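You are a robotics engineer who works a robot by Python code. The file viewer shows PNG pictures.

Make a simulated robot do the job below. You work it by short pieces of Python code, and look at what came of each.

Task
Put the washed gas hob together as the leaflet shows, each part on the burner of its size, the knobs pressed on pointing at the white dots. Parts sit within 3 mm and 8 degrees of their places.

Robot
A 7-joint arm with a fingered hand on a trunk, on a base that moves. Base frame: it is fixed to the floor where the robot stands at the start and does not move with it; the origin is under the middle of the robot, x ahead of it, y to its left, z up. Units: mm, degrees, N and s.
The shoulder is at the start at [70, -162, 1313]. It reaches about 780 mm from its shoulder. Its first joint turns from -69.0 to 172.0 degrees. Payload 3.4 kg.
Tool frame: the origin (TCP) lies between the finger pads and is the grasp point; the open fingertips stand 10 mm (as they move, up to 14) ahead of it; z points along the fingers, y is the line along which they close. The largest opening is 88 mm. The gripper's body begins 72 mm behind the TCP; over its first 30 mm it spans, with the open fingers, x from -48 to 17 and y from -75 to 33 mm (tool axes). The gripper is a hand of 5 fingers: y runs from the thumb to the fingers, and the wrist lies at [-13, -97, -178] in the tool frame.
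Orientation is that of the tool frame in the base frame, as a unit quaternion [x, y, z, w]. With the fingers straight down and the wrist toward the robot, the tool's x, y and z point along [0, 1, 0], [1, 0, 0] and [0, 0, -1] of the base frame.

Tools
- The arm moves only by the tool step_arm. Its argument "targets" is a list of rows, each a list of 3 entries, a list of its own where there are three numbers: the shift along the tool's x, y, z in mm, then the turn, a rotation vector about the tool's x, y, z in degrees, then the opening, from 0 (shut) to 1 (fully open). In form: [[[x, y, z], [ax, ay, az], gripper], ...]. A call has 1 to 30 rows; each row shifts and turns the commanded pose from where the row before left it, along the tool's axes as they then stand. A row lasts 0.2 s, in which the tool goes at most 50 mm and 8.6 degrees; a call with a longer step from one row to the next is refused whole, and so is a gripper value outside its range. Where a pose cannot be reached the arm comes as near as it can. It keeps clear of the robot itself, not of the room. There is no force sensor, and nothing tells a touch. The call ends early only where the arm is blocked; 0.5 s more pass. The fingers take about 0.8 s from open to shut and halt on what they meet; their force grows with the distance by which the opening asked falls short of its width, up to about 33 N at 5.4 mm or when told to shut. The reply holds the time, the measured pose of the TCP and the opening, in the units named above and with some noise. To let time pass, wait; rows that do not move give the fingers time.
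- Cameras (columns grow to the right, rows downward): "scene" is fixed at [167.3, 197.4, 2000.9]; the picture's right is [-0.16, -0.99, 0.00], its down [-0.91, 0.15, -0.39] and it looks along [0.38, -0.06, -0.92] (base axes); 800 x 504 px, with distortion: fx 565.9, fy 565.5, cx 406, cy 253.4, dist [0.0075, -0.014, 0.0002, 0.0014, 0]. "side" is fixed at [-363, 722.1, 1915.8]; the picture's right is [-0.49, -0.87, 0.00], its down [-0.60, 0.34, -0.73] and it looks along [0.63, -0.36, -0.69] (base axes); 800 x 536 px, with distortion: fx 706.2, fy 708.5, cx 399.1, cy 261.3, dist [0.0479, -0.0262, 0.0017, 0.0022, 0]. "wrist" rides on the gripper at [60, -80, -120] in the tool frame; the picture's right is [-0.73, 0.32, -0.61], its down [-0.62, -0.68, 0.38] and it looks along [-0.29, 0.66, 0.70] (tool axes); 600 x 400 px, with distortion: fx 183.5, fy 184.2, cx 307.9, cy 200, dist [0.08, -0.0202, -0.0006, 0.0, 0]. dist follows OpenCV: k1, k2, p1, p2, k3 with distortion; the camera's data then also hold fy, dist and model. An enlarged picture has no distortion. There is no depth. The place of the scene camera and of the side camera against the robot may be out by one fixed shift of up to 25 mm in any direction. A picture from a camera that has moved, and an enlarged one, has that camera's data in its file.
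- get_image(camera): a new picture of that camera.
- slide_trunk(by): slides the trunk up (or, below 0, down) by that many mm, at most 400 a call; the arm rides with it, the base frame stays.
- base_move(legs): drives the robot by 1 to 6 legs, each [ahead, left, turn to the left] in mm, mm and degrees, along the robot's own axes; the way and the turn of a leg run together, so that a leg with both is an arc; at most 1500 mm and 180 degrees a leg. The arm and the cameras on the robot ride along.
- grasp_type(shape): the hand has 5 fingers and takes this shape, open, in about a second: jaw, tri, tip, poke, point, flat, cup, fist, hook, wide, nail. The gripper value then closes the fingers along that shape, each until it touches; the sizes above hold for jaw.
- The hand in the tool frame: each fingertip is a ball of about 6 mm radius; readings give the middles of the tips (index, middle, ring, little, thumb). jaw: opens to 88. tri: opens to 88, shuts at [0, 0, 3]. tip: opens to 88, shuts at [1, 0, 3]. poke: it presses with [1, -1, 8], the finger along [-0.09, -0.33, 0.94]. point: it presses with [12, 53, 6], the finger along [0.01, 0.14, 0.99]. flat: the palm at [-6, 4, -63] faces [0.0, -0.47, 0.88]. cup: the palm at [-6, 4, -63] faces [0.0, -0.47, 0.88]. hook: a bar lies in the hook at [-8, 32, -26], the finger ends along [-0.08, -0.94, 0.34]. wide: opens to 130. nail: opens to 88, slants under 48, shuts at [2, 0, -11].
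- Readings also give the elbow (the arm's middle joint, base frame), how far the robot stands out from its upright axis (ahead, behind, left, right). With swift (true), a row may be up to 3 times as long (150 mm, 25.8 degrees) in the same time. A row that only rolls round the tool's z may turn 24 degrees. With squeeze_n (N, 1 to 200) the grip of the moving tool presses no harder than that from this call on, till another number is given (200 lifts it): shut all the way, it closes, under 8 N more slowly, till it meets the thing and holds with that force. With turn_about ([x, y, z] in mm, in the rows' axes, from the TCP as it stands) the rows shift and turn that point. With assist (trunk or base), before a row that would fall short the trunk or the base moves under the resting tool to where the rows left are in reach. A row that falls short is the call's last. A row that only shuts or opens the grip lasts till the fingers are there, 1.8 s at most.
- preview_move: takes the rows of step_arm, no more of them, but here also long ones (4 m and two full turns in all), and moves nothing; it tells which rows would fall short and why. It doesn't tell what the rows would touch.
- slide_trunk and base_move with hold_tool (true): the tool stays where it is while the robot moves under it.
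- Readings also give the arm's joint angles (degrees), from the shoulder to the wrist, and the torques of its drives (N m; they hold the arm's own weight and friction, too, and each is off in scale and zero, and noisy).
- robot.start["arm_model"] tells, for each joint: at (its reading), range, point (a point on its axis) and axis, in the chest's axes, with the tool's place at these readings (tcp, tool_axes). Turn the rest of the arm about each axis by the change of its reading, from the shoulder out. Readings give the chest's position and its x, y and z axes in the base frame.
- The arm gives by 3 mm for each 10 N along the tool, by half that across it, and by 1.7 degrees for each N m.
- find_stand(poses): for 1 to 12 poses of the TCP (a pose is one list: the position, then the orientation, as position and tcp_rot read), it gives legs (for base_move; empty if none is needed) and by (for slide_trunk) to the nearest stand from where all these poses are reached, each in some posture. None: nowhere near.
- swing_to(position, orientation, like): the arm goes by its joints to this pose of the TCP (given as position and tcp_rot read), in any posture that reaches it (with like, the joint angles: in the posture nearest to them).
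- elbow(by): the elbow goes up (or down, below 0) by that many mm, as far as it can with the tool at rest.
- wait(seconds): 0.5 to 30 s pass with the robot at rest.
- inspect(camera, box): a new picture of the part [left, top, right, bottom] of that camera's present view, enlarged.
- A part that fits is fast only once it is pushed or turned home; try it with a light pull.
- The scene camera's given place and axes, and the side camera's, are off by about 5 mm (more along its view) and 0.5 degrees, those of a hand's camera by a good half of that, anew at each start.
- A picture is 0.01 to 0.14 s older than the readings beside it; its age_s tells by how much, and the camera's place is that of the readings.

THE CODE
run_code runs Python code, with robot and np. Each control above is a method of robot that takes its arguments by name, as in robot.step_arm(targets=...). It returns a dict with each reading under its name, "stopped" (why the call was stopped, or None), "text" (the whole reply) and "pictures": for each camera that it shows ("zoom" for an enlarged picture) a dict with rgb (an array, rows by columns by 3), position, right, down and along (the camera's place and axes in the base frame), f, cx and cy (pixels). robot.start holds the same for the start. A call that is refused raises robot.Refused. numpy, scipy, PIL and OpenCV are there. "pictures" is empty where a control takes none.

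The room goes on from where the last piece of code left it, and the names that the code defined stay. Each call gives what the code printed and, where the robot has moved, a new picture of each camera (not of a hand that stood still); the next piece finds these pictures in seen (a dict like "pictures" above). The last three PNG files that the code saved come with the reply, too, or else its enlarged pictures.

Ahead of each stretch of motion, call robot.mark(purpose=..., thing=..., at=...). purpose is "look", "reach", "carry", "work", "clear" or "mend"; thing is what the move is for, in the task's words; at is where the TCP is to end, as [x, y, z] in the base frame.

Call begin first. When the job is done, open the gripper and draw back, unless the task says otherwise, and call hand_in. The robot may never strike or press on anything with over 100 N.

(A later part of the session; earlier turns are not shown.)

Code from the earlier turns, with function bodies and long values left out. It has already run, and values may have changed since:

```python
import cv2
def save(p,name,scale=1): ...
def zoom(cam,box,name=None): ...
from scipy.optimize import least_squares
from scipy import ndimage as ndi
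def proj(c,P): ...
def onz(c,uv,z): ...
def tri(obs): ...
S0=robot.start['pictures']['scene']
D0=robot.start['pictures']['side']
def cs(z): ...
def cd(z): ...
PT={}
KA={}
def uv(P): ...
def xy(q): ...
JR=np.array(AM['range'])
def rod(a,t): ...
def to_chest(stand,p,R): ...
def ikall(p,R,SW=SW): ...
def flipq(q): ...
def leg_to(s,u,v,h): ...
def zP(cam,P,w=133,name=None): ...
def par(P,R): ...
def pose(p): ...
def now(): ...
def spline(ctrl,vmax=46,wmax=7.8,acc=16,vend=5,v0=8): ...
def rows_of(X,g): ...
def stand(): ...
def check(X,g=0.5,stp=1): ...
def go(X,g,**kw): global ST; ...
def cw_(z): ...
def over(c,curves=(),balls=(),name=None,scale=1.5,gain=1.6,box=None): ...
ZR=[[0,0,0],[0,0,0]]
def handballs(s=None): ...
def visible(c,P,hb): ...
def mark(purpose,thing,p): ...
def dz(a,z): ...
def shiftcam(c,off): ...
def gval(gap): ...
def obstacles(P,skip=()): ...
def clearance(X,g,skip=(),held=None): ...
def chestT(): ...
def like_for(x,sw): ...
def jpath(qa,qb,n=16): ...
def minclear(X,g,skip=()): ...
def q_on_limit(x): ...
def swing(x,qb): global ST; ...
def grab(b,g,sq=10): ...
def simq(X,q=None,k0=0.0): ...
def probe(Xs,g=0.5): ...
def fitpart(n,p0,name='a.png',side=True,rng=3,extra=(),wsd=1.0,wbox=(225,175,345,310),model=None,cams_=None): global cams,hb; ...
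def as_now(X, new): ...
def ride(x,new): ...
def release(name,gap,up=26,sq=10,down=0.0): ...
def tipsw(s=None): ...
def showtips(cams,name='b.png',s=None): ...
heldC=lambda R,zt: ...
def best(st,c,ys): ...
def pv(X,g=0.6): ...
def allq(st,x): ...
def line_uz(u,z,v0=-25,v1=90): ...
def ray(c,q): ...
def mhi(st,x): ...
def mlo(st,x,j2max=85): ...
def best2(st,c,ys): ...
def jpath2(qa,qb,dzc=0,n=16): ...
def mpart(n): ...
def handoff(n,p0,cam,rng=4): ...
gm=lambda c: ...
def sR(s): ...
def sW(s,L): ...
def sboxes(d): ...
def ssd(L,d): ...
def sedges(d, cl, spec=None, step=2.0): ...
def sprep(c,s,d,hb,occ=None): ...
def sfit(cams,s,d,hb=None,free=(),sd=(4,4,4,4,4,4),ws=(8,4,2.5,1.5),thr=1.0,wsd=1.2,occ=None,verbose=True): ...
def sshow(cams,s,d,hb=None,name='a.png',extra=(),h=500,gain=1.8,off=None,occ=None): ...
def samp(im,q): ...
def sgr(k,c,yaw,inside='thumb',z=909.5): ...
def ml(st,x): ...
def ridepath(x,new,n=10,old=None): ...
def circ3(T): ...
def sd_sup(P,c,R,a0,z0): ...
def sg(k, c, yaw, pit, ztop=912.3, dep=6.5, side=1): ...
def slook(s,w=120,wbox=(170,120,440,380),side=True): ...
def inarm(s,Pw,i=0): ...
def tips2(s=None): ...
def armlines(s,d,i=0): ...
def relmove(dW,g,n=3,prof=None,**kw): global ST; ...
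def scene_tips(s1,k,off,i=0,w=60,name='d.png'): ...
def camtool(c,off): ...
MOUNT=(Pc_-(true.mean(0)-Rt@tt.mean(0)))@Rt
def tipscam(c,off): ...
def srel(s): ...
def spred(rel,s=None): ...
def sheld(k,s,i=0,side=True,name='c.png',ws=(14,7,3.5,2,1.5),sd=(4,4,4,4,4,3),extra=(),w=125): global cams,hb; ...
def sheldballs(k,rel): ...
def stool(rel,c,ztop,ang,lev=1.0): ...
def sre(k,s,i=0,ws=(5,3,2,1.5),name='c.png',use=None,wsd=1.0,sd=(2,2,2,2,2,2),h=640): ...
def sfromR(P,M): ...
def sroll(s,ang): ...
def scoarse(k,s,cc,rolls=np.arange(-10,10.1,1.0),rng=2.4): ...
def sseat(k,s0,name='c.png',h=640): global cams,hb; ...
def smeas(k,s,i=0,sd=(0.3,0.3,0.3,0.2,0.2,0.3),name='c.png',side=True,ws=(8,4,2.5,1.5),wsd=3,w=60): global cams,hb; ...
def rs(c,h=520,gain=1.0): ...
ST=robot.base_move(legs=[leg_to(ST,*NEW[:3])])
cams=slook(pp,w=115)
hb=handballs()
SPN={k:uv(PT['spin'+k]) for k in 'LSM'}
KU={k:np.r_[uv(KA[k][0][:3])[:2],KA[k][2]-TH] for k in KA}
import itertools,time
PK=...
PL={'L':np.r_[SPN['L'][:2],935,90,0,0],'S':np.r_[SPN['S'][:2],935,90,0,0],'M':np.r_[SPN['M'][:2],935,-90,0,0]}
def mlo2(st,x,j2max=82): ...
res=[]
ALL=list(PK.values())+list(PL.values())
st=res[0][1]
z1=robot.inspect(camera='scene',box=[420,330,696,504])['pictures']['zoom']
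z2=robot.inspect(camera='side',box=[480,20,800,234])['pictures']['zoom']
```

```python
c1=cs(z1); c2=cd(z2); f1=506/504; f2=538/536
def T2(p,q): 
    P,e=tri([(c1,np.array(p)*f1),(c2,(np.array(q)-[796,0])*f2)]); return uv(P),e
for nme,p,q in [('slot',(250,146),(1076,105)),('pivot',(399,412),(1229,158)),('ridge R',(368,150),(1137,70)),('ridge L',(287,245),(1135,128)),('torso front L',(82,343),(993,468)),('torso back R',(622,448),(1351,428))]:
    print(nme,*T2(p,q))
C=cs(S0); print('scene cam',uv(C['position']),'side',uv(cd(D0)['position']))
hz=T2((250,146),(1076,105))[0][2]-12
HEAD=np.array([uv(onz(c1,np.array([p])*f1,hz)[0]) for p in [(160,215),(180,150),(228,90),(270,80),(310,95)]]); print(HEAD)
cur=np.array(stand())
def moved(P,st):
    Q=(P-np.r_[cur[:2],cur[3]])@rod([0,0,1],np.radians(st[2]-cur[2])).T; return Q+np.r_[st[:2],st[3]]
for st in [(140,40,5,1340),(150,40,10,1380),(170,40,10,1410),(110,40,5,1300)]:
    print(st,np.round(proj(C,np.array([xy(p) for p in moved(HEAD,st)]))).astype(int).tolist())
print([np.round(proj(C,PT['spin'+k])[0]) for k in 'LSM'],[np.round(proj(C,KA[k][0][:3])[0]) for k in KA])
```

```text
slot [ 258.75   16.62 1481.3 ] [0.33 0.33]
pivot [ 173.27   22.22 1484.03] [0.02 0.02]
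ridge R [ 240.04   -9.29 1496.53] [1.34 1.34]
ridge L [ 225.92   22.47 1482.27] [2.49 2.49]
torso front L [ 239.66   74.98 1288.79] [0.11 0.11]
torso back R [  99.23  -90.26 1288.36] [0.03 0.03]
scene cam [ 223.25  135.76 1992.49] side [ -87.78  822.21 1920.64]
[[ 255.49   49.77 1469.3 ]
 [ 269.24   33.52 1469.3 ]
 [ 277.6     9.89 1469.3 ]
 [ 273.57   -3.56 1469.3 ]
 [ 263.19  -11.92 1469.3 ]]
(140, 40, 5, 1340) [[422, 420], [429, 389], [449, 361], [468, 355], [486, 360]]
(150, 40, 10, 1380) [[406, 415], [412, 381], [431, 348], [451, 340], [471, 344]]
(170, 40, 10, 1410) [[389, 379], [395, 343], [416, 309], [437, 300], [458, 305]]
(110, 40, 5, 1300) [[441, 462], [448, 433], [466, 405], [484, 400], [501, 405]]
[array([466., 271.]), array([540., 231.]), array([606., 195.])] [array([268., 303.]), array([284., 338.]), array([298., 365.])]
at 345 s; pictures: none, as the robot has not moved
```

```python
res=[]; FIVE=[PK['k1'],PK['k2'],PK['k3'],PL['L'],PL['M']]
for u,v,hd in itertools.product((40,55,70,85,100,115),(80,100,115,130,145,160),(-8,-4,0,4,8)):
    st=(u,v,hd,1222); o=[mlo2(st,x,80) for x in FIVE]; m=[m for m,_ in o]; o2=[mlo2(st,dz(x,45),80)[0] for x in FIVE]
    res.append((min(m+o2),st,m,o2,[(q or [0,0])[1] for _,q in o]))
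res.sort(key=lambda r:-r[0])
for r in res[:10]: print(r)
for x in FIVE: print(mlo2(res[0][1],x,80),mlo2(res[0][1],dz(x,45),80))
rb=[]
for u,v,hd in itertools.product((60,80,100,120,140),(-120,-100,-80,-60,-40,-20),(-8,-4,0,4)):
    st=(u,v,hd,1222); rb.append((min(mlo2(st,PL['S'],80)[0],mlo2(st,dz(PL['S'],50),80)[0]),st,mlo2(st,PL['S'],80)))
rb.sort(key=lambda r:-r[0])
for r in rb[:14]: print(r)
print([ (k,ST[k]) for k in ST if 'stands' in k or 'out' in k])
```

```text
(17, (70, 130, -4, 1222), [21, 23, 38, 20, 22], [24, 23, 39, 17, 19], [-2, 0, 15, 58, 59])
(17, (85, 130, -8, 1222), [17, 20, 34, 21, 22], [20, 20, 35, 18, 18], [-5, -3, 12, 54, 56])
(17, (85, 130, 0, 1222), [31, 23, 43, 20, 22], [33, 23, 41, 17, 17], [8, 4, 21, 66, 69])
(17, (100, 145, -8, 1222), [23, 21, 37, 20, 23], [25, 22, 38, 17, 18], [1, -1, 15, 57, 58])
(17, (115, 145, -4, 1222), [31, 21, 41, 19, 22], [33, 21, 40, 17, 17], [9, 2, 20, 68, 68])
(16, (55, 115, 0, 1222), [20, 25, 39, 21, 21], [25, 24, 40, 17, 16], [-2, 2, 17, 60, 63])
(16, (55, 115, 4, 1222), [28, 25, 44, 21, 22], [32, 23, 41, 16, 16], [6, 6, 22, 66, 69])
(16, (55, 130, 0, 1222), [24, 25, 41, 19, 18], [28, 25, 41, 16, 19], [2, 5, 19, 61, 62])
(16, (70, 115, -4, 1222), [18, 21, 35, 22, 21], [21, 21, 37, 18, 16], [-5, -1, 13, 57, 60])
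(16, (70, 130, 4, 1222), [35, 24, 44, 19, 23], [37, 22, 41, 16, 17], [12, 9, 26, 70, 71])
(21, [72, -2, -92, 46, 73, -39, 8]) (24, [76, 1, -90, 53, 72, -45, 13])
(23, [85, 0, -118, 82, 46, -56, 93]) (23, [93, 1, -119, 87, 52, -56, 94])
(38, [73, 15, -99, 86, 83, -39, -13]) (39, [81, 16, -101, 90, 87, -40, -10])
(20, [96, 58, -123, 79, 141, -61, -96]) (17, [105, 58, -128, 82, 143, -63, -94])
(22, [87, 59, -120, 43, 73, -58, 85]) (19, [99, 60, -128, 48, 75, -62, 84])
(26, (100, -120, -8, 1222), (29, [93, 54, -117, 95, 131, -51, -80]))
(26, (140, -120, -8, 1222), (29, [89, 61, -111, 105, 122, -51, -73]))
(26, (140, -120, -4, 1222), (29, [89, 67, -111, 107, 121, -51, -72]))
(25, (80, -120, -4, 1222), (28, [93, 57, -117, 92, 132, -52, -81]))
(25, (120, -120, -8, 1222), (28, [94, 57, -119, 100, 129, -49, -78]))
(25, (120, -120, -4, 1222), (28, [88, 64, -110, 102, 123, -52, -74]))
(25, (120, -120, 0, 1222), (28, [88, 70, -110, 105, 122, -52, -74]))
(24, (60, -120, 0, 1222), (27, [93, 59, -117, 89, 133, -54, -83]))
(24, (80, -120, -8, 1222), (27, [92, 50, -116, 89, 133, -53, -82]))
(24, (100, -120, -4, 1222), (28, [94, 60, -118, 97, 130, -51, -79]))
(24, (100, -120, 0, 1222), (27, [88, 67, -109, 100, 124, -54, -76]))
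(24, (100, -100, -8, 1222), (27, [93, 55, -117, 92, 132, -54, -83]))
(24, (140, -100, -8, 1222), (27, [95, 62, -120, 102, 128, -51, -80]))
(24, (140, -100, -4, 1222), (27, [88, 69, -110, 105, 122, -54, -76]))
[("joints allow a turn about the tool's z of", [100.0, -40.0]), ('stands out', [540.0, 261.0, 261.0, 530.0])]
at 345 s; pictures: none, as the robot has not moved
```

```python
from scipy.spatial import ConvexHull
KD=dict(r0=17.9,r1=16.6,z1=14.0,r2=15.5,z2=16.0,bl=14.8,bw=4.9,bh=27.0,br=1.5,s0=1.5,s1=13.5,sw=1.7)
_t=np.linspace(0,2*np.pi,96,endpoint=False); _C=np.c_[np.cos(_t),np.sin(_t)]
_sp=np.array([[np.cos(a)*np.cos(e),np.sin(a)*np.cos(e),np.sin(e)] for e in np.radians([0,22,45,68,90]) for a in np.radians(np.arange(0,91,22.5))])
def kverts(d):
    sk=np.vstack([np.c_[_C*d[r],np.full(96,z)] for r,z in (('r0',0.),('r1',d['z1']),('r2',d['z2']))]); r=d['br']; B=[]
    for sx in (1,-1):
        for sy in (1,-1):
            B.append((np.array([d['bl']-r,d['bw']-r,d['bh']-r])+r*_sp)*[sx,sy,1]); B.append((np.array([d['bl']-r,d['bw']-r,d['z2']])+r*_sp[:5])*[sx,sy,1])
    st=np.array([[d['s0'],-d['sw'],d['bh']],[d['s1'],-d['sw'],d['bh']],[d['s1'],d['sw'],d['bh']],[d['s0'],d['sw'],d['bh']]])
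    return np.vstack([sk]+B+[st]),len(sk)
def kprep(c,s,d,hb=None,step=0.9):
    V,ns=kverts(d); q=proj(c,sW(s,V)); parts=[np.arange(ns),np.arange(ns,len(V)-4),np.arange(len(V)-4,len(V))]; H=[p[ConvexHull(q[p]).vertices] for p in parts]; out=[]
    for j,h in enumerate(H):
        h2=np.roll(h,-1); L=np.linalg.norm(V[h2]-V[h],axis=1); cum=np.r_[0,np.cumsum(L)]; t=np.arange(0.3,cum[-1],step*(0.6 if j==2 else 1)); i=np.searchsorted(cum,t,side='right')-1; f=(t-cum[i])/L[i]
        e=q[h2[i]]-q[h[i]]; n=np.c_[e[:,1],-e[:,0]]; n/=np.linalg.norm(n,axis=1,keepdims=True)+1e-9; p=q[h[i]]+f[:,None]*e; ok=np.ones(len(t),bool)
        if j<2:
            poly=q[H[1-j]].astype(np.float32); ok=np.array([cv2.pointPolygonTest(poly,(float(a),float(b)),True)<-2.5 for a,b in p])
        else: ok=(f*L[i]>0.5)&((1-f)*L[i]>0.5)&~((V[h[i],0]>d['s1']-.1)&(V[h2[i],0]>d['s1']-.1))
        out.append((h[i][ok],h2[i][ok],f[ok],n[ok],p[ok],np.full(ok.sum(),j)))
    a,b,f,n,p,j=[np.concatenate(x) for x in zip(*out)]; Hh,Ww=c['rgb'].shape[:2]; ok=(p[:,0]>8)&(p[:,0]<Ww-9)&(p[:,1]>8)&(p[:,1]<Hh-9)
    if hb is not None: ok&=visible(c,sW(s,V[a]+f[:,None]*(V[b]-V[a])),hb)
    return a[ok],b[ok],f[ok],n[ok],p[ok],j[ok]
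def kchan(c):
    a=cv2.GaussianBlur(c['rgb'].astype(np.float32),(0,0),0.8); red=a[...,0]-np.maximum(a[...,1],a[...,2])
    return red,a[...,1]
def kfit1(cams,s,d,hb=None,ws=(3,1.5,0.8,0.6),sd=(4,4,4,5,5,8),wsd=2.0,useoff=True):
    x=np.r_[s,0,0,0]; x0=x.copy(); SDv=np.r_[sd,[wsd]*3]; CH=[kchan(c) for c in cams]; V=kverts(d)[0]
    sh=lambda c,x: x[:6]+np.r_[x[6:9],0,0,0]*(c['position'][2]<1500)
    for w in ws:
        D=[]
        for c,ch in zip(cams,CH):
            a,b,f,n,p,j=kprep(c,sh(c,x),d,hb); ppm=c['f']/np.linalg.norm(xy(x[:3])-c['position'])
            if len(a)<3: continue
            t=np.arange(-w*ppm-1,w*ppm+1.01,0.25); Q=p[:,None]+n[:,None]*t[None,:,None]
            def g(I,o): Z=Q+n[:,None]*o; return ndi.map_coordinates(I,[Z[...,1],Z[...,0]],order=1,mode='nearest')
            R_=np.where((j==2)[:,None],g(ch[1],-1.2)-g(ch[1],1.2),g(ch[0],-1.2)-g(ch[0],1.2)); i=R_.argmax(1); ok=(R_.max(1)>5)&(i>0)&(i<len(t)-1)
            D.append((c,a[ok],b[ok],f[ok],n[ok],(p+n*t[i][:,None])[ok],ppm,len(ok),j[ok]))
        def one(x,c,a,b,f,n,e,ppm,V=V): return np.sum((proj(c,sW(sh(c,x),V[a]+f[:,None]*(V[b]-V[a])))-e)*n,1)/ppm if len(a) else np.zeros(0)
        x=least_squares(lambda x:np.concatenate([one(x,*y[:7]) for y in D]+[np.repeat((x-x0)/SDv*0.06,25)]),x,loss='cauchy',f_scale=0.15).x
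    kfit1.D=D; kfit1.one=one; kfit1.off=x[6:9]; kfit1.x=x
    kfit1.info=[(len(y[1]),y[7],round(float(np.median(np.abs(one(x,*y[:7])))),2) if len(y[1]) else None) for y in D]
    return x[:6]
def kpts(c,s,d,hb=None):
    a,b,f,*_=kprep(c,s,d,hb); V=kverts(d)[0]; return sW(s,V[a]+f[:,None]*(V[b]-V[a]))
KC={k:[zP('scene',np.r_[KA[k][0][:2],868],60),zP('side',np.r_[KA[k][0][:2],868],66)] for k in KA}
KS={k:np.r_[KU[k][:2],855,0,0,KU[k][2]] for k in KA}; keys=list(KD)
for it in range(3):
    DD={}
    for k in KA: KS[k]=kfit1(KC[k],KS[k],KD,ws=(1.5,0.8) if it==0 else (0.7,),sd=(2,2,2,0.1,0.1,4)); DD[k]=(kfit1.D,kfit1.one)
    y0=np.r_[[KD[q] for q in keys],np.concatenate([KS[k][[0,1,2,5]] for k in KA])]
    def rr(y):
        V=kverts(dict(zip(keys,y)))[0]; r=[]
        for i,k in enumerate(KA):
            p=y[len(keys)+4*i:][:4]; x=np.r_[p[:3],0,0,p[3],0,0,0]; r+=[DD[k][1](x,*z[:7],V=V) for z in DD[k][0]]
        return np.concatenate(r+[(y-y0)*0.1])
    y=least_squares(rr,y0,loss='cauchy',f_scale=0.15).x; KD=dict(zip(keys,map(float,y)))
    for i,k in enumerate(KA): p=y[len(keys)+4*i:][:4]; KS[k]=np.r_[p[:3],0,0,p[3]]
    print({q:round(v,2) for q,v in KD.items()},np.median(np.abs(rr(y))))
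print(KS,kfit1.info)
save(np.vstack([np.hstack([over(KC[k][j],[kpts(KC[k][j],KS[k],KD)],scale=640/KC[k][j]['rgb'].shape[1]*1.5,gain=1.3)[100:520,160:800] for k in KA]) for j in (0,1)]),'a.png')
```

```text
{'r0': 18.0, 'r1': 16.46, 'z1': 14.7, 'r2': 16.1, 'z2': 15.87, 'bl': 14.93, 'bw': 4.95, 'bh': 27.19, 'br': 2.14, 's0': 0.99, 's1': 13.11, 'sw': 1.82} 0.03604268723877239
{'r0': 17.99, 'r1': 16.91, 'z1': 12.8, 'r2': 15.97, 'z2': 16.06, 'bl': 14.94, 'bw': 4.94, 'bh': 27.22, 'br': 2.13, 's0': 0.99, 's1': 13.07, 'sw': 1.82} 0.03048350911896608
{'r0': 17.98, 'r1': 16.93, 'z1': 12.57, 'r2': 16.01, 'z2': 16.02, 'bl': 14.94, 'bw': 4.94, 'bh': 27.25, 'br': 2.14, 's0': 0.99, 's1': 13.11, 'sw': 1.82} 0.027282528134167625
{'k1': array([686.2 , 215.  , 854.69,   0.  ,   0.  , -50.09]), 'k2': array([600.27, 217.37, 854.67,   0.  ,   0.  , -81.12]), 'k3': array([ 535.84,  216.14,  854.66,    0.  ,    0.  , -191.91])} [(195, 203, 0.03), (212, 213, 0.02)]
at 345 s; pictures: a.png
```

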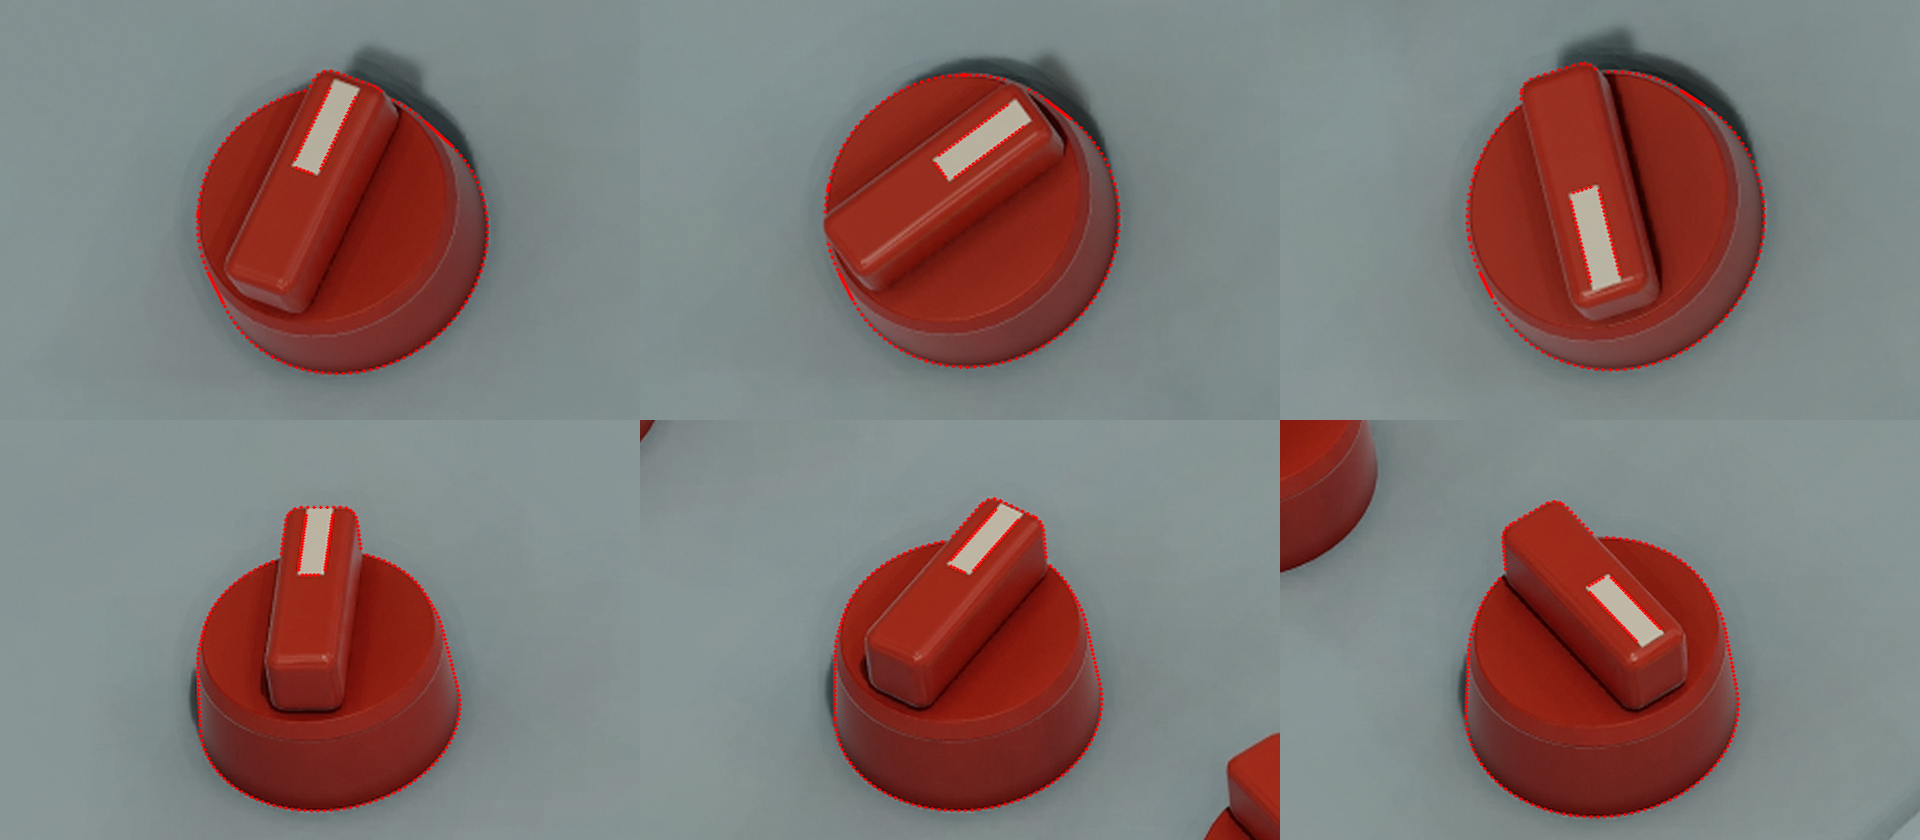

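```python
A_=(85,130,0,stand()[3]); RP=ridepath(now(),A_); print(RP[-1]); clearance(RP,gval(51))
def kgrasp(s,side,h=25.3): return np.r_[s[:2],s[2]+h,s[5]+side*90,0,0]
G1=kgrasp(KS['k1'],1); mark('reach','knob for the large burner',G1)
ST=robot.base_move(legs=[leg_to(ST,*A_[:3])]); print(ST['stopped'],stand(),now())
ST=robot.grasp_type(shape='tri'); print(ST['stopped'],ST['gripper_width'],ST['fingertips'],now())
a=now(); h=dz(G1,20)
X=spline([a,np.r_[a[0]+15,a[1]+110,1012,a[3:]],np.r_[h[0]-22,h[1]-130,985,h[3:]],np.r_[h[0],h[1]-4,h[2]+34,h[3:]],h],vmax=46,acc=12,vend=4,v0=8)
g=np.interp(np.arange(len(X)-1),[0,len(X)*0.6],[0.9,gval(18)]); check(X,g); clearance(X,g,skip=('k1',)); print(np.round(X))
```

```text
[ 581.33 -234.27 1004.     44.58   -6.55   -0.44]
clear [((23, 0.5), 'psupS')]
None (np.float64(83.54935088459335), np.float64(125.93345848805671), np.float64(0.3703861723772164), np.float64(1222.8)) [ 582.63 -235.36 1003.9    45.22   -6.1    -0.57]
None 85.7 [[7.3, 49.0, 3.0], [-7.3, 46.7, 3.9], [-20.6, -6.2, -47.6], [-30.3, -6.9, -51.3], [-0.2, -50.2, 1.0]] [ 582.34 -236.43 1004.2    45.21   -6.08   -0.46]
rows 15 margins [27, 28, 30, 33, 35, 36, 35, 35, 34, 33, 33, 34, 35, 34, 32, 31]
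every row is in reach
clear [((25, 5.0), 'psupL')]
[[ 582. -236. 1004.   45.   -6.   -0.]
 [ 584. -224. 1005.   45.   -6.   -0.]
 [ 588. -200. 1006.   45.   -6.   -0.]
 [ 594. -166. 1006.   45.   -6.   -0.]
 [ 604. -123. 1005.   44.   -5.   -0.]
 [ 614.  -81. 1002.   44.   -4.   -0.]
 [ 625.  -39.  998.   43.   -4.   -0.]
 [ 636.    3.  991.   42.   -3.   -0.]
 [ 648.   44.  983.   42.   -2.   -0.]
 [ 659.   86.  974.   41.   -1.   -0.]
 [ 669.  127.  962.   40.   -1.   -0.]
 [ 676.  161.  949.   40.   -0.   -0.]
 [ 682.  188.  935.   40.   -0.   -0.]
 [ 685.  205.  920.   40.   -0.   -0.]
 [ 686.  213.  907.   40.   -0.   -0.]
 [ 686.  215.  900.   40.    0.    0.]]
at 347 s; pictures: scene, wrist, side
```

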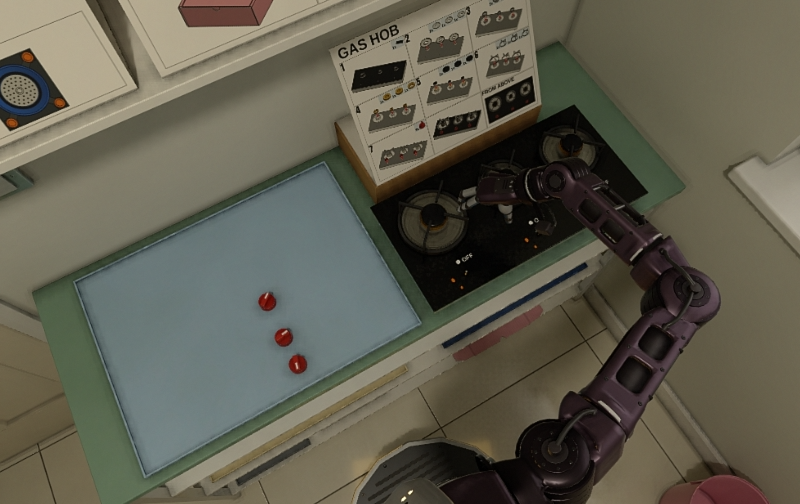

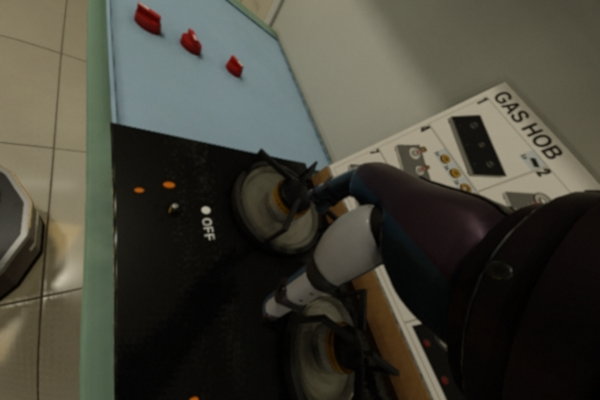

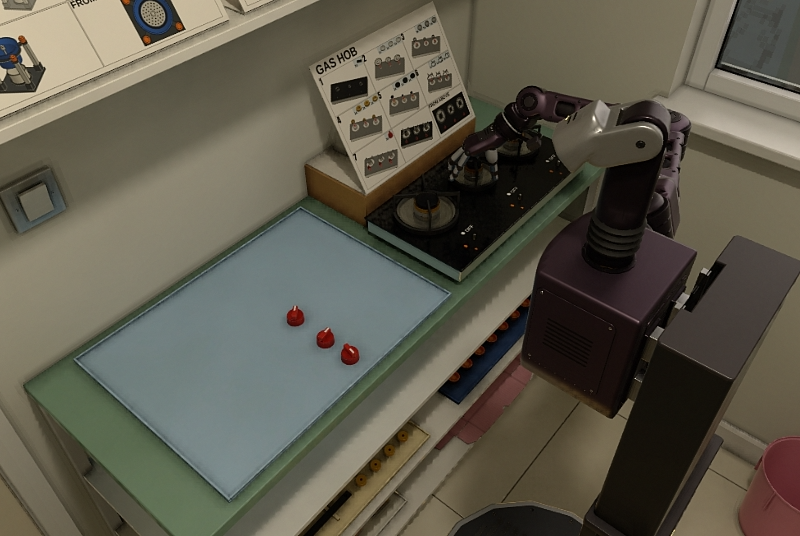

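```python
go(X,g)
def klook(s,side=True,wbox=(240,170,360,250)):
    P=xy([s[0],s[1],s[2]+18]); cc=[zP('scene',P,66)]
    if side: cc.append(zP('side',P,72))
    w0=cw_(robot.get_image(camera='wrist')['pictures']['wrist']); q=proj(w0,P)[0]; l=int(np.clip(q[0]-66,0,468)); t=int(np.clip(q[1]-44,0,312))
    cc.append(cw_(zoom('wrist',[l,t,l+132,t+88]))); return cc
def tips3(c,off):
    Pc_,Rt=camtool(c,off); return Pc_-Rt@MOUNT+np.array(ST['fingertips'])[[0,1,4]]@Rt.T
def kshow(s,off,Tw=None,extra=(),name='c.png',h=430):
    ims=[]
    for j,c in enumerate(cams):
        c2=shiftcam(c,off) if j==len(cams)-1 else c
        ims.append(over(c2,[kpts(c2,s,KD,hb)[::2]]+list(extra),balls=[] if Tw is None else list(Tw),scale=h/c['rgb'].shape[0],gain=1.6)[:h-2,:660])
    save(np.hstack(ims)[:,:1990],name)
def kmeas(s,sd=(0.3,0.3,0.3,0.1,0.1,0.3),wsd=3,ws=(5,3,1.5,0.8),side=True,use=None,relook=True):
    global cams,hb
    if relook: cams=klook(s,side); hb=handballs()
    s1=kfit1(cams if use is None else [cams[j] for j in use],s,KD,hb,ws=ws,sd=sd,wsd=wsd); off=kfit1.off; Tw=tips3(cams[-1],off); T=(Tw-xy(s1[:3]))@sR(s1)
    print('knob',s1,'off',off,kfit1.info); print('tips in knob frame',np.round(T,1).tolist(),'mid',((T[0]+T[1])/2+T[2])/2); kshow(s1,off,Tw); return s1,off,T
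s1,off,T=kmeas(KS['k1'])
```

```text
t 351.4 at [687.75 215.09 899.7   39.93  -0.25  -0.05] err [ 1.55  0.09 -0.29  0.02 -0.25 -0.05] w 17.3 q [70.8, 8.6, -86.2, 62.0, 60.7, -46.3, 19.9]
tips [[7.7, 14.7, 2.5], [-7.7, 14.0, 2.7], [-0.1, -15.3, 3.6]]
knob [686.25 215.04 854.85   0.01   0.   -50.12] off [-2.02 -0.91  0.96] [(44, 50, 0.05), (194, 195, 0.03), (119, 119, 0.02)]
tips in knob frame [[-4.6, 17.0, 41.6], [10.8, 16.3, 41.4], [3.2, -13.0, 40.3]] mid [ 3.19  1.86 40.9 ]
at 351 s; pictures: scene, wrist, side, c.png
```

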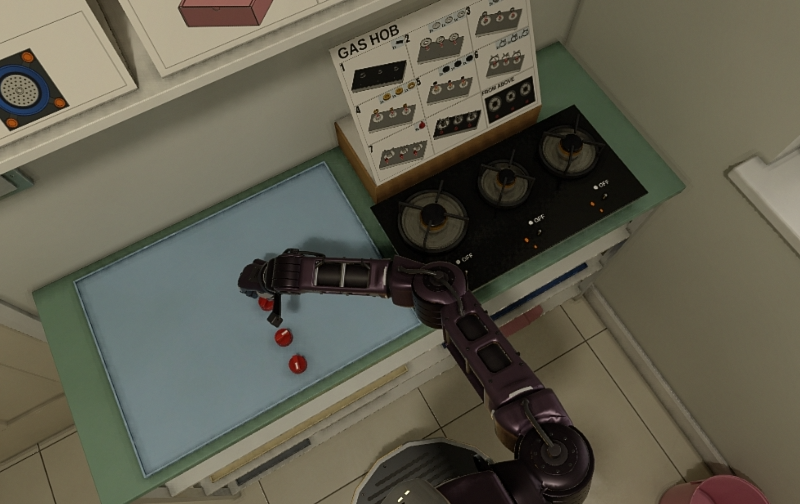

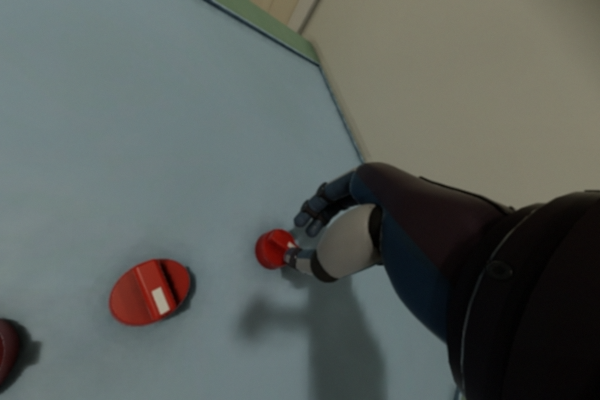

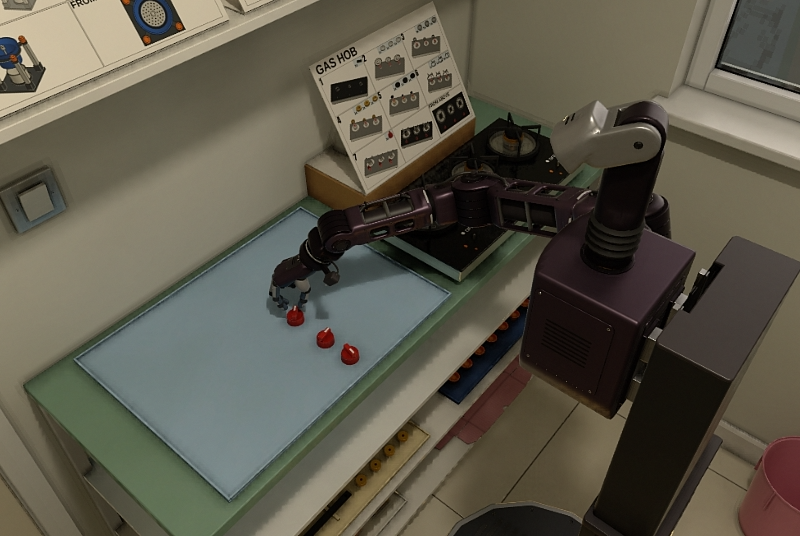

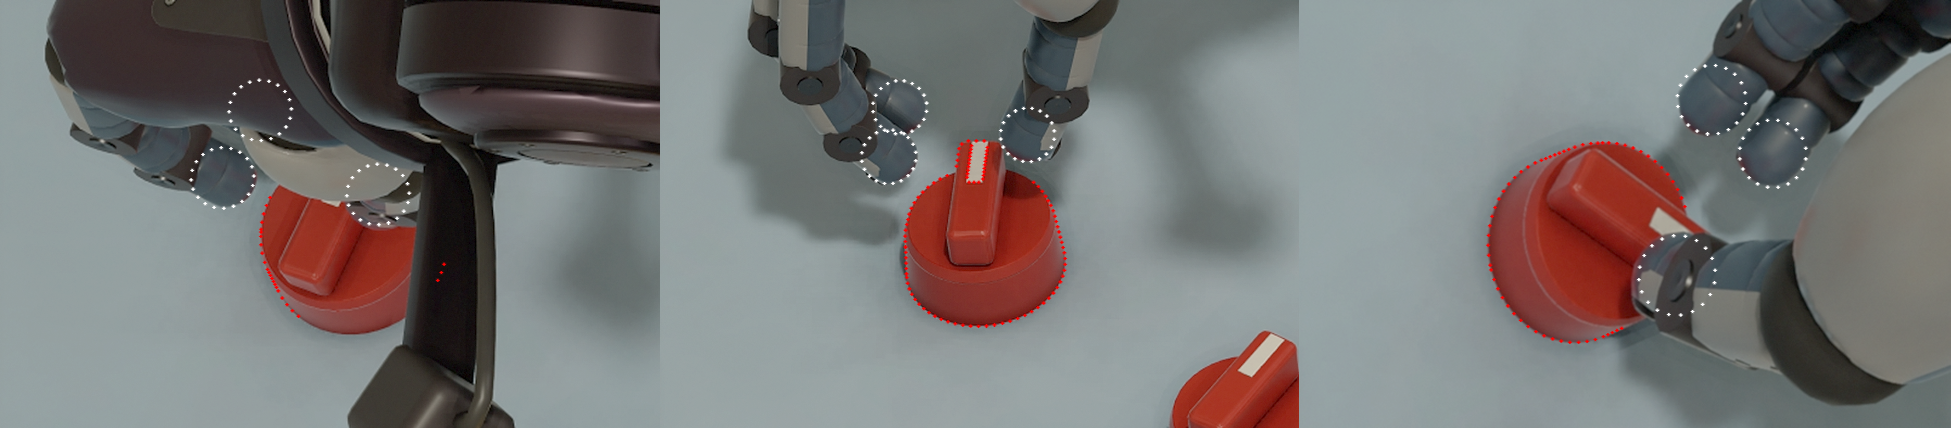

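```python
mid=((T[0]+T[1])/2+T[2])/2
relmove(sR(s1)@(np.array([0,0,22.7])-mid),gval(18),prof=[(0.7,0.25),(1,0.6),(1,0.88),(1,1)])
s1,off,T=kmeas(KS['k1'])
```

```text
t 352.7 [685.59 214.73 881.5   39.93  -0.25  -0.05] w 17.3 None [[7.7, 14.7, 2.5], [-0.1, -15.3, 3.6]]
knob [686.19 215.08 854.91  -0.02  -0.   -50.1 ] off [-1.9  -0.18 -0.85] [(58, 58, 0.05), (148, 150, 0.03), (115, 115, 0.04)]
tips in knob frame [[-7.2, 14.4, 23.7], [8.2, 13.7, 23.4], [0.6, -15.6, 22.3]] mid [ 0.53 -0.77 22.93]
at 353 s; pictures: scene, wrist, side, c.png
```

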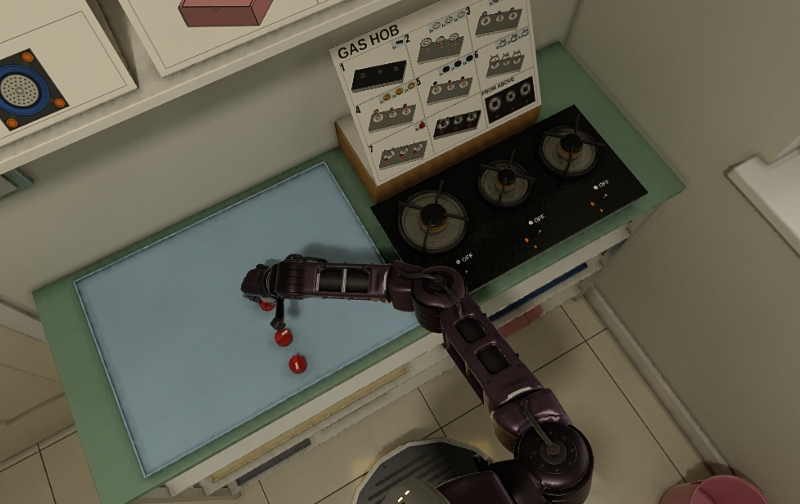

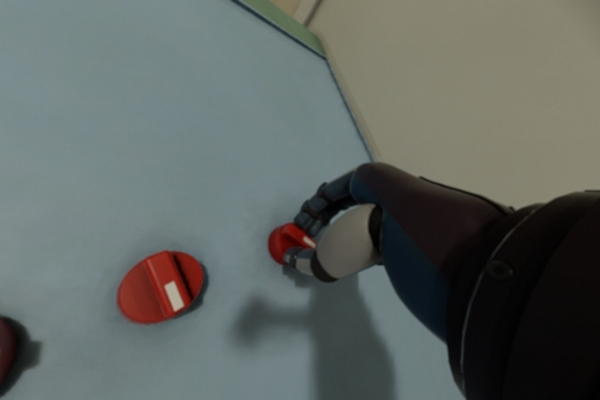

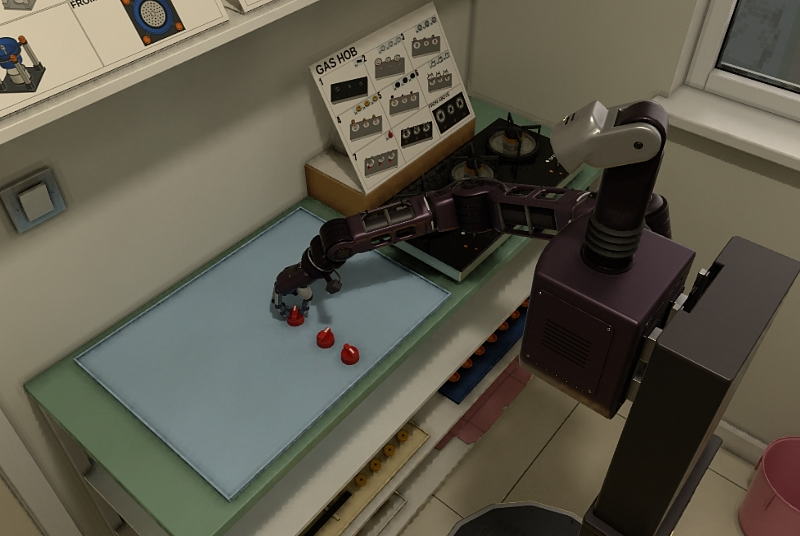

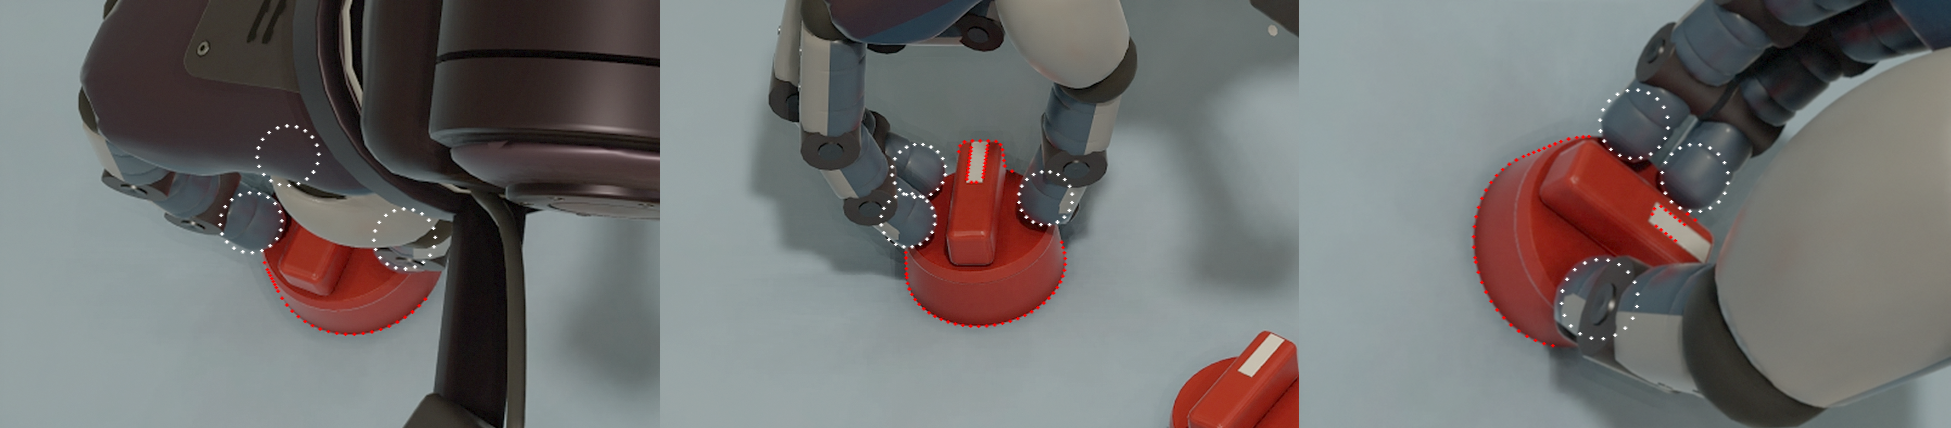

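```python
ST=robot.step_arm(targets=[ZR+[0.0]],squeeze_n=12); print(ST['time'],ST['gripper_width'],ST['fingertips'],now())
s2,off,T=kmeas(s1,sd=(2,2,1,2,2,3),ws=(2,1.2,0.8))
```

```text
353.7 6.8 [[6.4, 11.8, 2.4], [-7.0, 10.8, 3.7], [-21.0, -6.1, -47.9], [-30.0, -7.0, -52.8], [0.3, -8.6, 3.1]] [685.7  214.48 881.3   39.93  -0.14  -0.08]
knob [686.3  214.94 854.95  -0.01  -0.09 -52.06] off [-1.97 -0.11 -0.48] [(57, 58, 0.1), (138, 138, 0.05), (90, 91, 0.03)]
tips in knob frame [[-6.2, 11.2, 23.1], [7.3, 10.7, 21.8], [0.7, -8.9, 22.3]] mid [ 0.6   1.03 22.38]
at 354 s; pictures: scene, wrist, side, c.png
```

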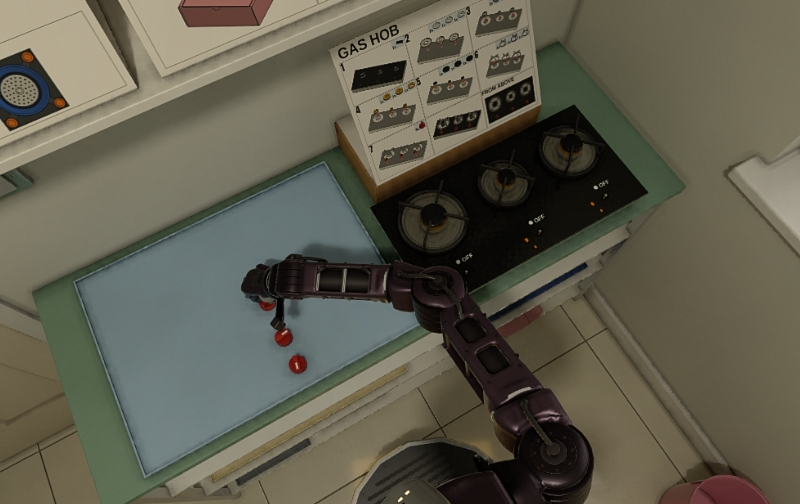

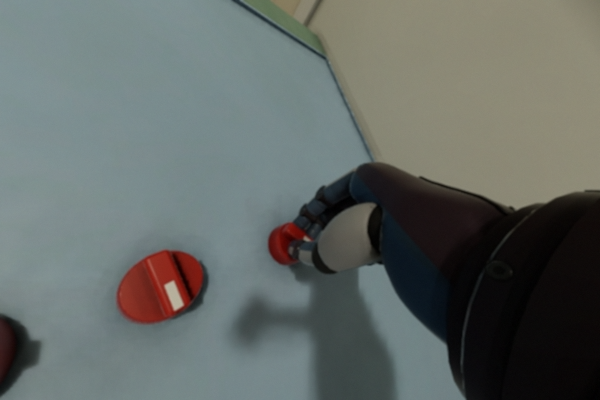

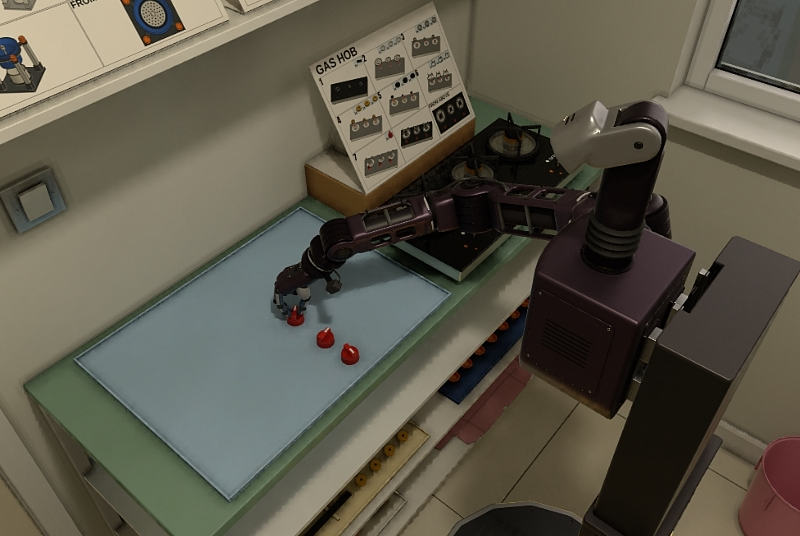

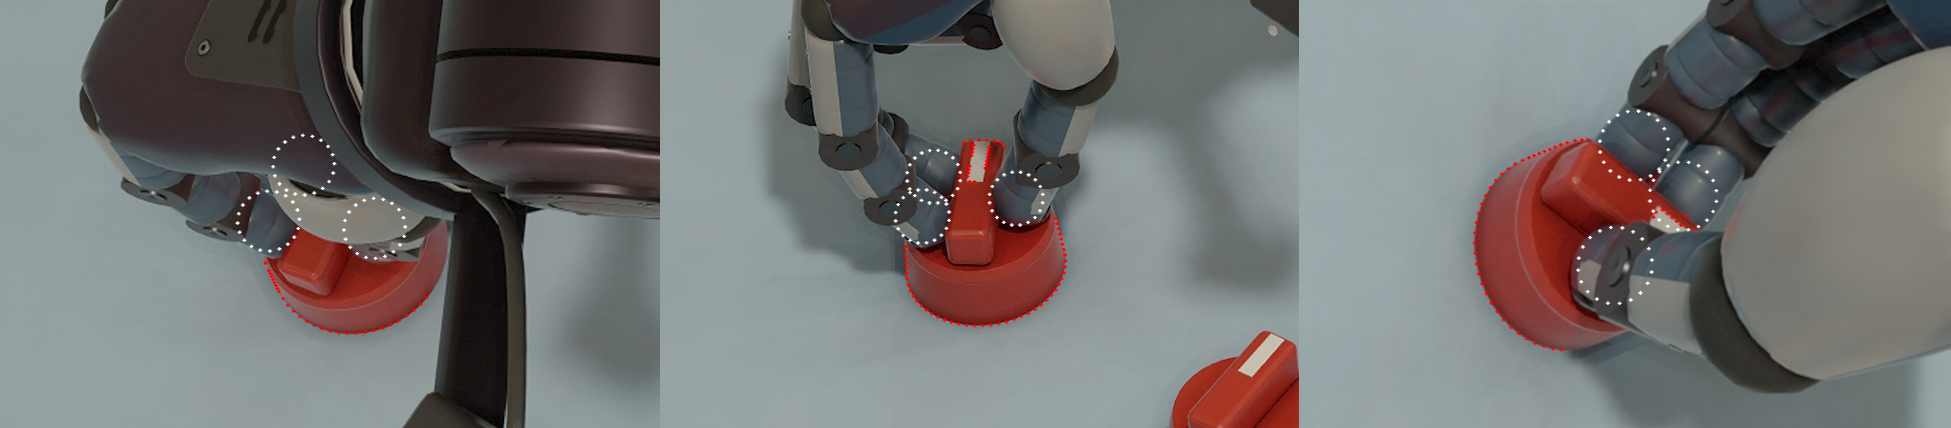

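```python
def ktool(rel,c,zb,ang=-0.18,lev=1.0):
    cur=spred(rel); s=np.r_[c[0],c[1],zb,cur[3:5]*(1-lev),ang]; R=sR(s)@rel[1].T; return par(xy(s[:3])-R@rel[0],R)
def kballs(rel):
    L=np.array([[11*np.cos(a),11*np.sin(a),7] for a in np.linspace(0,2*np.pi,8,endpoint=False)]); return np.c_[rel[0]+L@rel[1].T,np.full(8,7.5)]
rel=srel(s2); print(rel[0]); a=now(); h=ktool(rel,SPN['L'],927.5); print(h)
X=spline([a,dz(a,26),np.r_[a[0]-40,a[1]-60,955,a[3]+8,a[4:]],np.r_[h[0]+8,h[1]+130,985,h[3]-8,h[4:]],np.r_[h[0],h[1]+4,h[2]+22,h[3:]],h],vmax=44,acc=10,vend=3.5,v0=5)
check(X,0); clearance(X,0.1,skip=('k1',),held=kballs(rel)); print(np.round(X)); print(robot.preview_move(targets=rows_of(np.vstack([X,dz(h,-14),dz(h,-28)]),0))['text'][:600])
```

```text
[ 0.01  0.69 26.35]
[ 520.24 -166.85  953.85   91.81   -0.08   -0.01]
rows 15 margins [31, 32, 35, 37, 36, 35, 34, 32, 29, 24, 19, 14, 10, 7, 6, 6]
every row is in reach
clear [((7, 15.0), 'spinL'), ((19, 15.0), 'hob')]
[[ 686.  214.  881.   40.   -0.   -0.]
 [ 685.  213.  891.   40.   -0.   -0.]
 [ 679.  204.  907.   41.   -0.   -0.]
 [ 666.  185.  925.   44.   -0.   -0.]
 [ 647.  155.  941.   49.   -0.   -0.]
 [ 625.  120.  954.   55.   -0.   -0.]
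 [ 603.   83.  963.   61.   -0.   -0.]
 [ 582.   46.  970.   68.   -0.   -0.]
 [ 563.    7.  975.   74.   -0.   -0.]
 [ 547.  -34.  978.   79.   -0.   -0.]
 [ 535.  -73.  978.   84.   -0.   -0.]
 [ 528. -106.  977.   87.   -0.   -0.]
 [ 524. -133.  973.   90.   -0.   -0.]
 [ 521. -153.  968.   91.   -0.   -0.]
 [ 520. -164.  960.   92.   -0.   -0.]
 [ 520. -167.  954.   92.   -0.   -0.]]
every row is in reach
fingertips at the last pose, as now bent (base frame): [[532.0, 36.0, 924.0], [545.0, 40.0, 924.0], [564.0, 31.0, 975.0], [573.0, 33.0, 980.0], [546.0, 21.0, 924.0]]
at 354 s; pictures: scene, wrist, side
```

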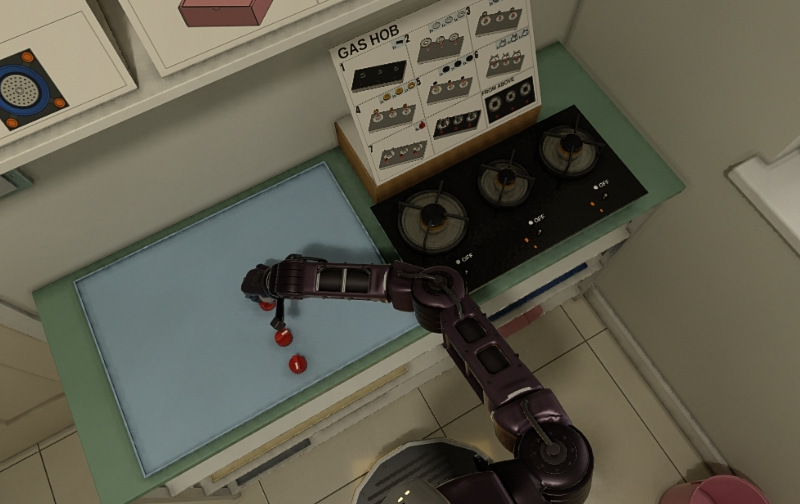

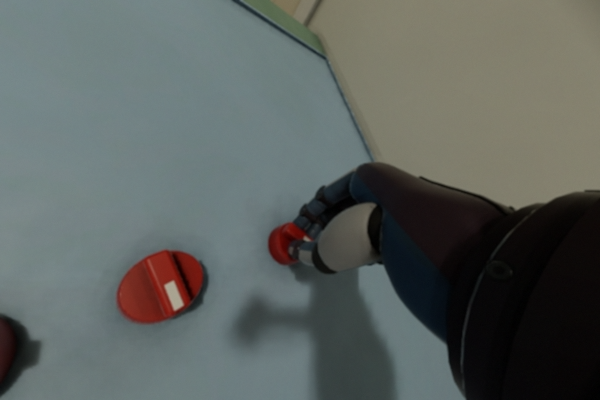

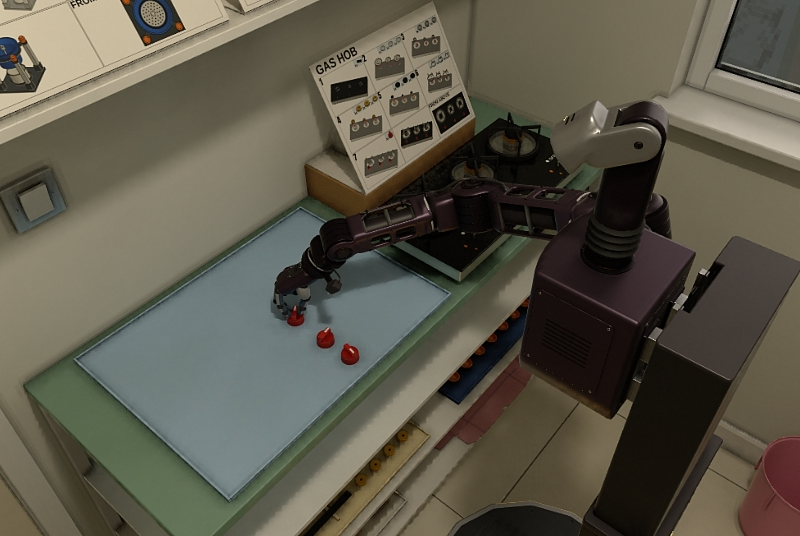

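```python
for dy in (5,10,15,20,25):
    h2=h+[0,0,-15,dy,0,0]; r=robot.preview_move(targets=rows_of(np.vstack([X,dz(h,-15),h2]),0)); print(dy,r['text'].split('\n')[0][:200])
print(r.keys())
pc,Rc=to_chest(stand(),*pose(h)); sw=np.arange(40,135,10.); o=ikall(pc,Rc,np.radians(sw)); print(np.round(flipq(o[0])).astype(int)[:len(sw)])
```

```text
5 every row is in reach
10 every row is in reach
15 every row is in reach
20 every row is in reach
25 every row is in reach
dict_keys(['stopped', 'text', 'every row is in reach', 'fingertips at the last pose, as now bent (base frame)', 'pictures'])
[[  29   44   -3   87   84 -110  -76]
 [  30   50  -11   87   91 -103  -76]
 [  33   56  -21   87   97  -96  -76]
 [  39   62  -34   87  104  -89  -77]
 [  48   66  -51   87  111  -82  -80]
 [  63   69  -72   87  119  -75  -83]
 [  81   70  -97   87  127  -69  -87]
 [  98   68 -120   87  136  -63  -92]
 [ 110   64 -139   87  146  -58  -99]
 [ 118   59 -153   87  157  -55 -107]]
at 354 s; pictures: scene, wrist, side
```

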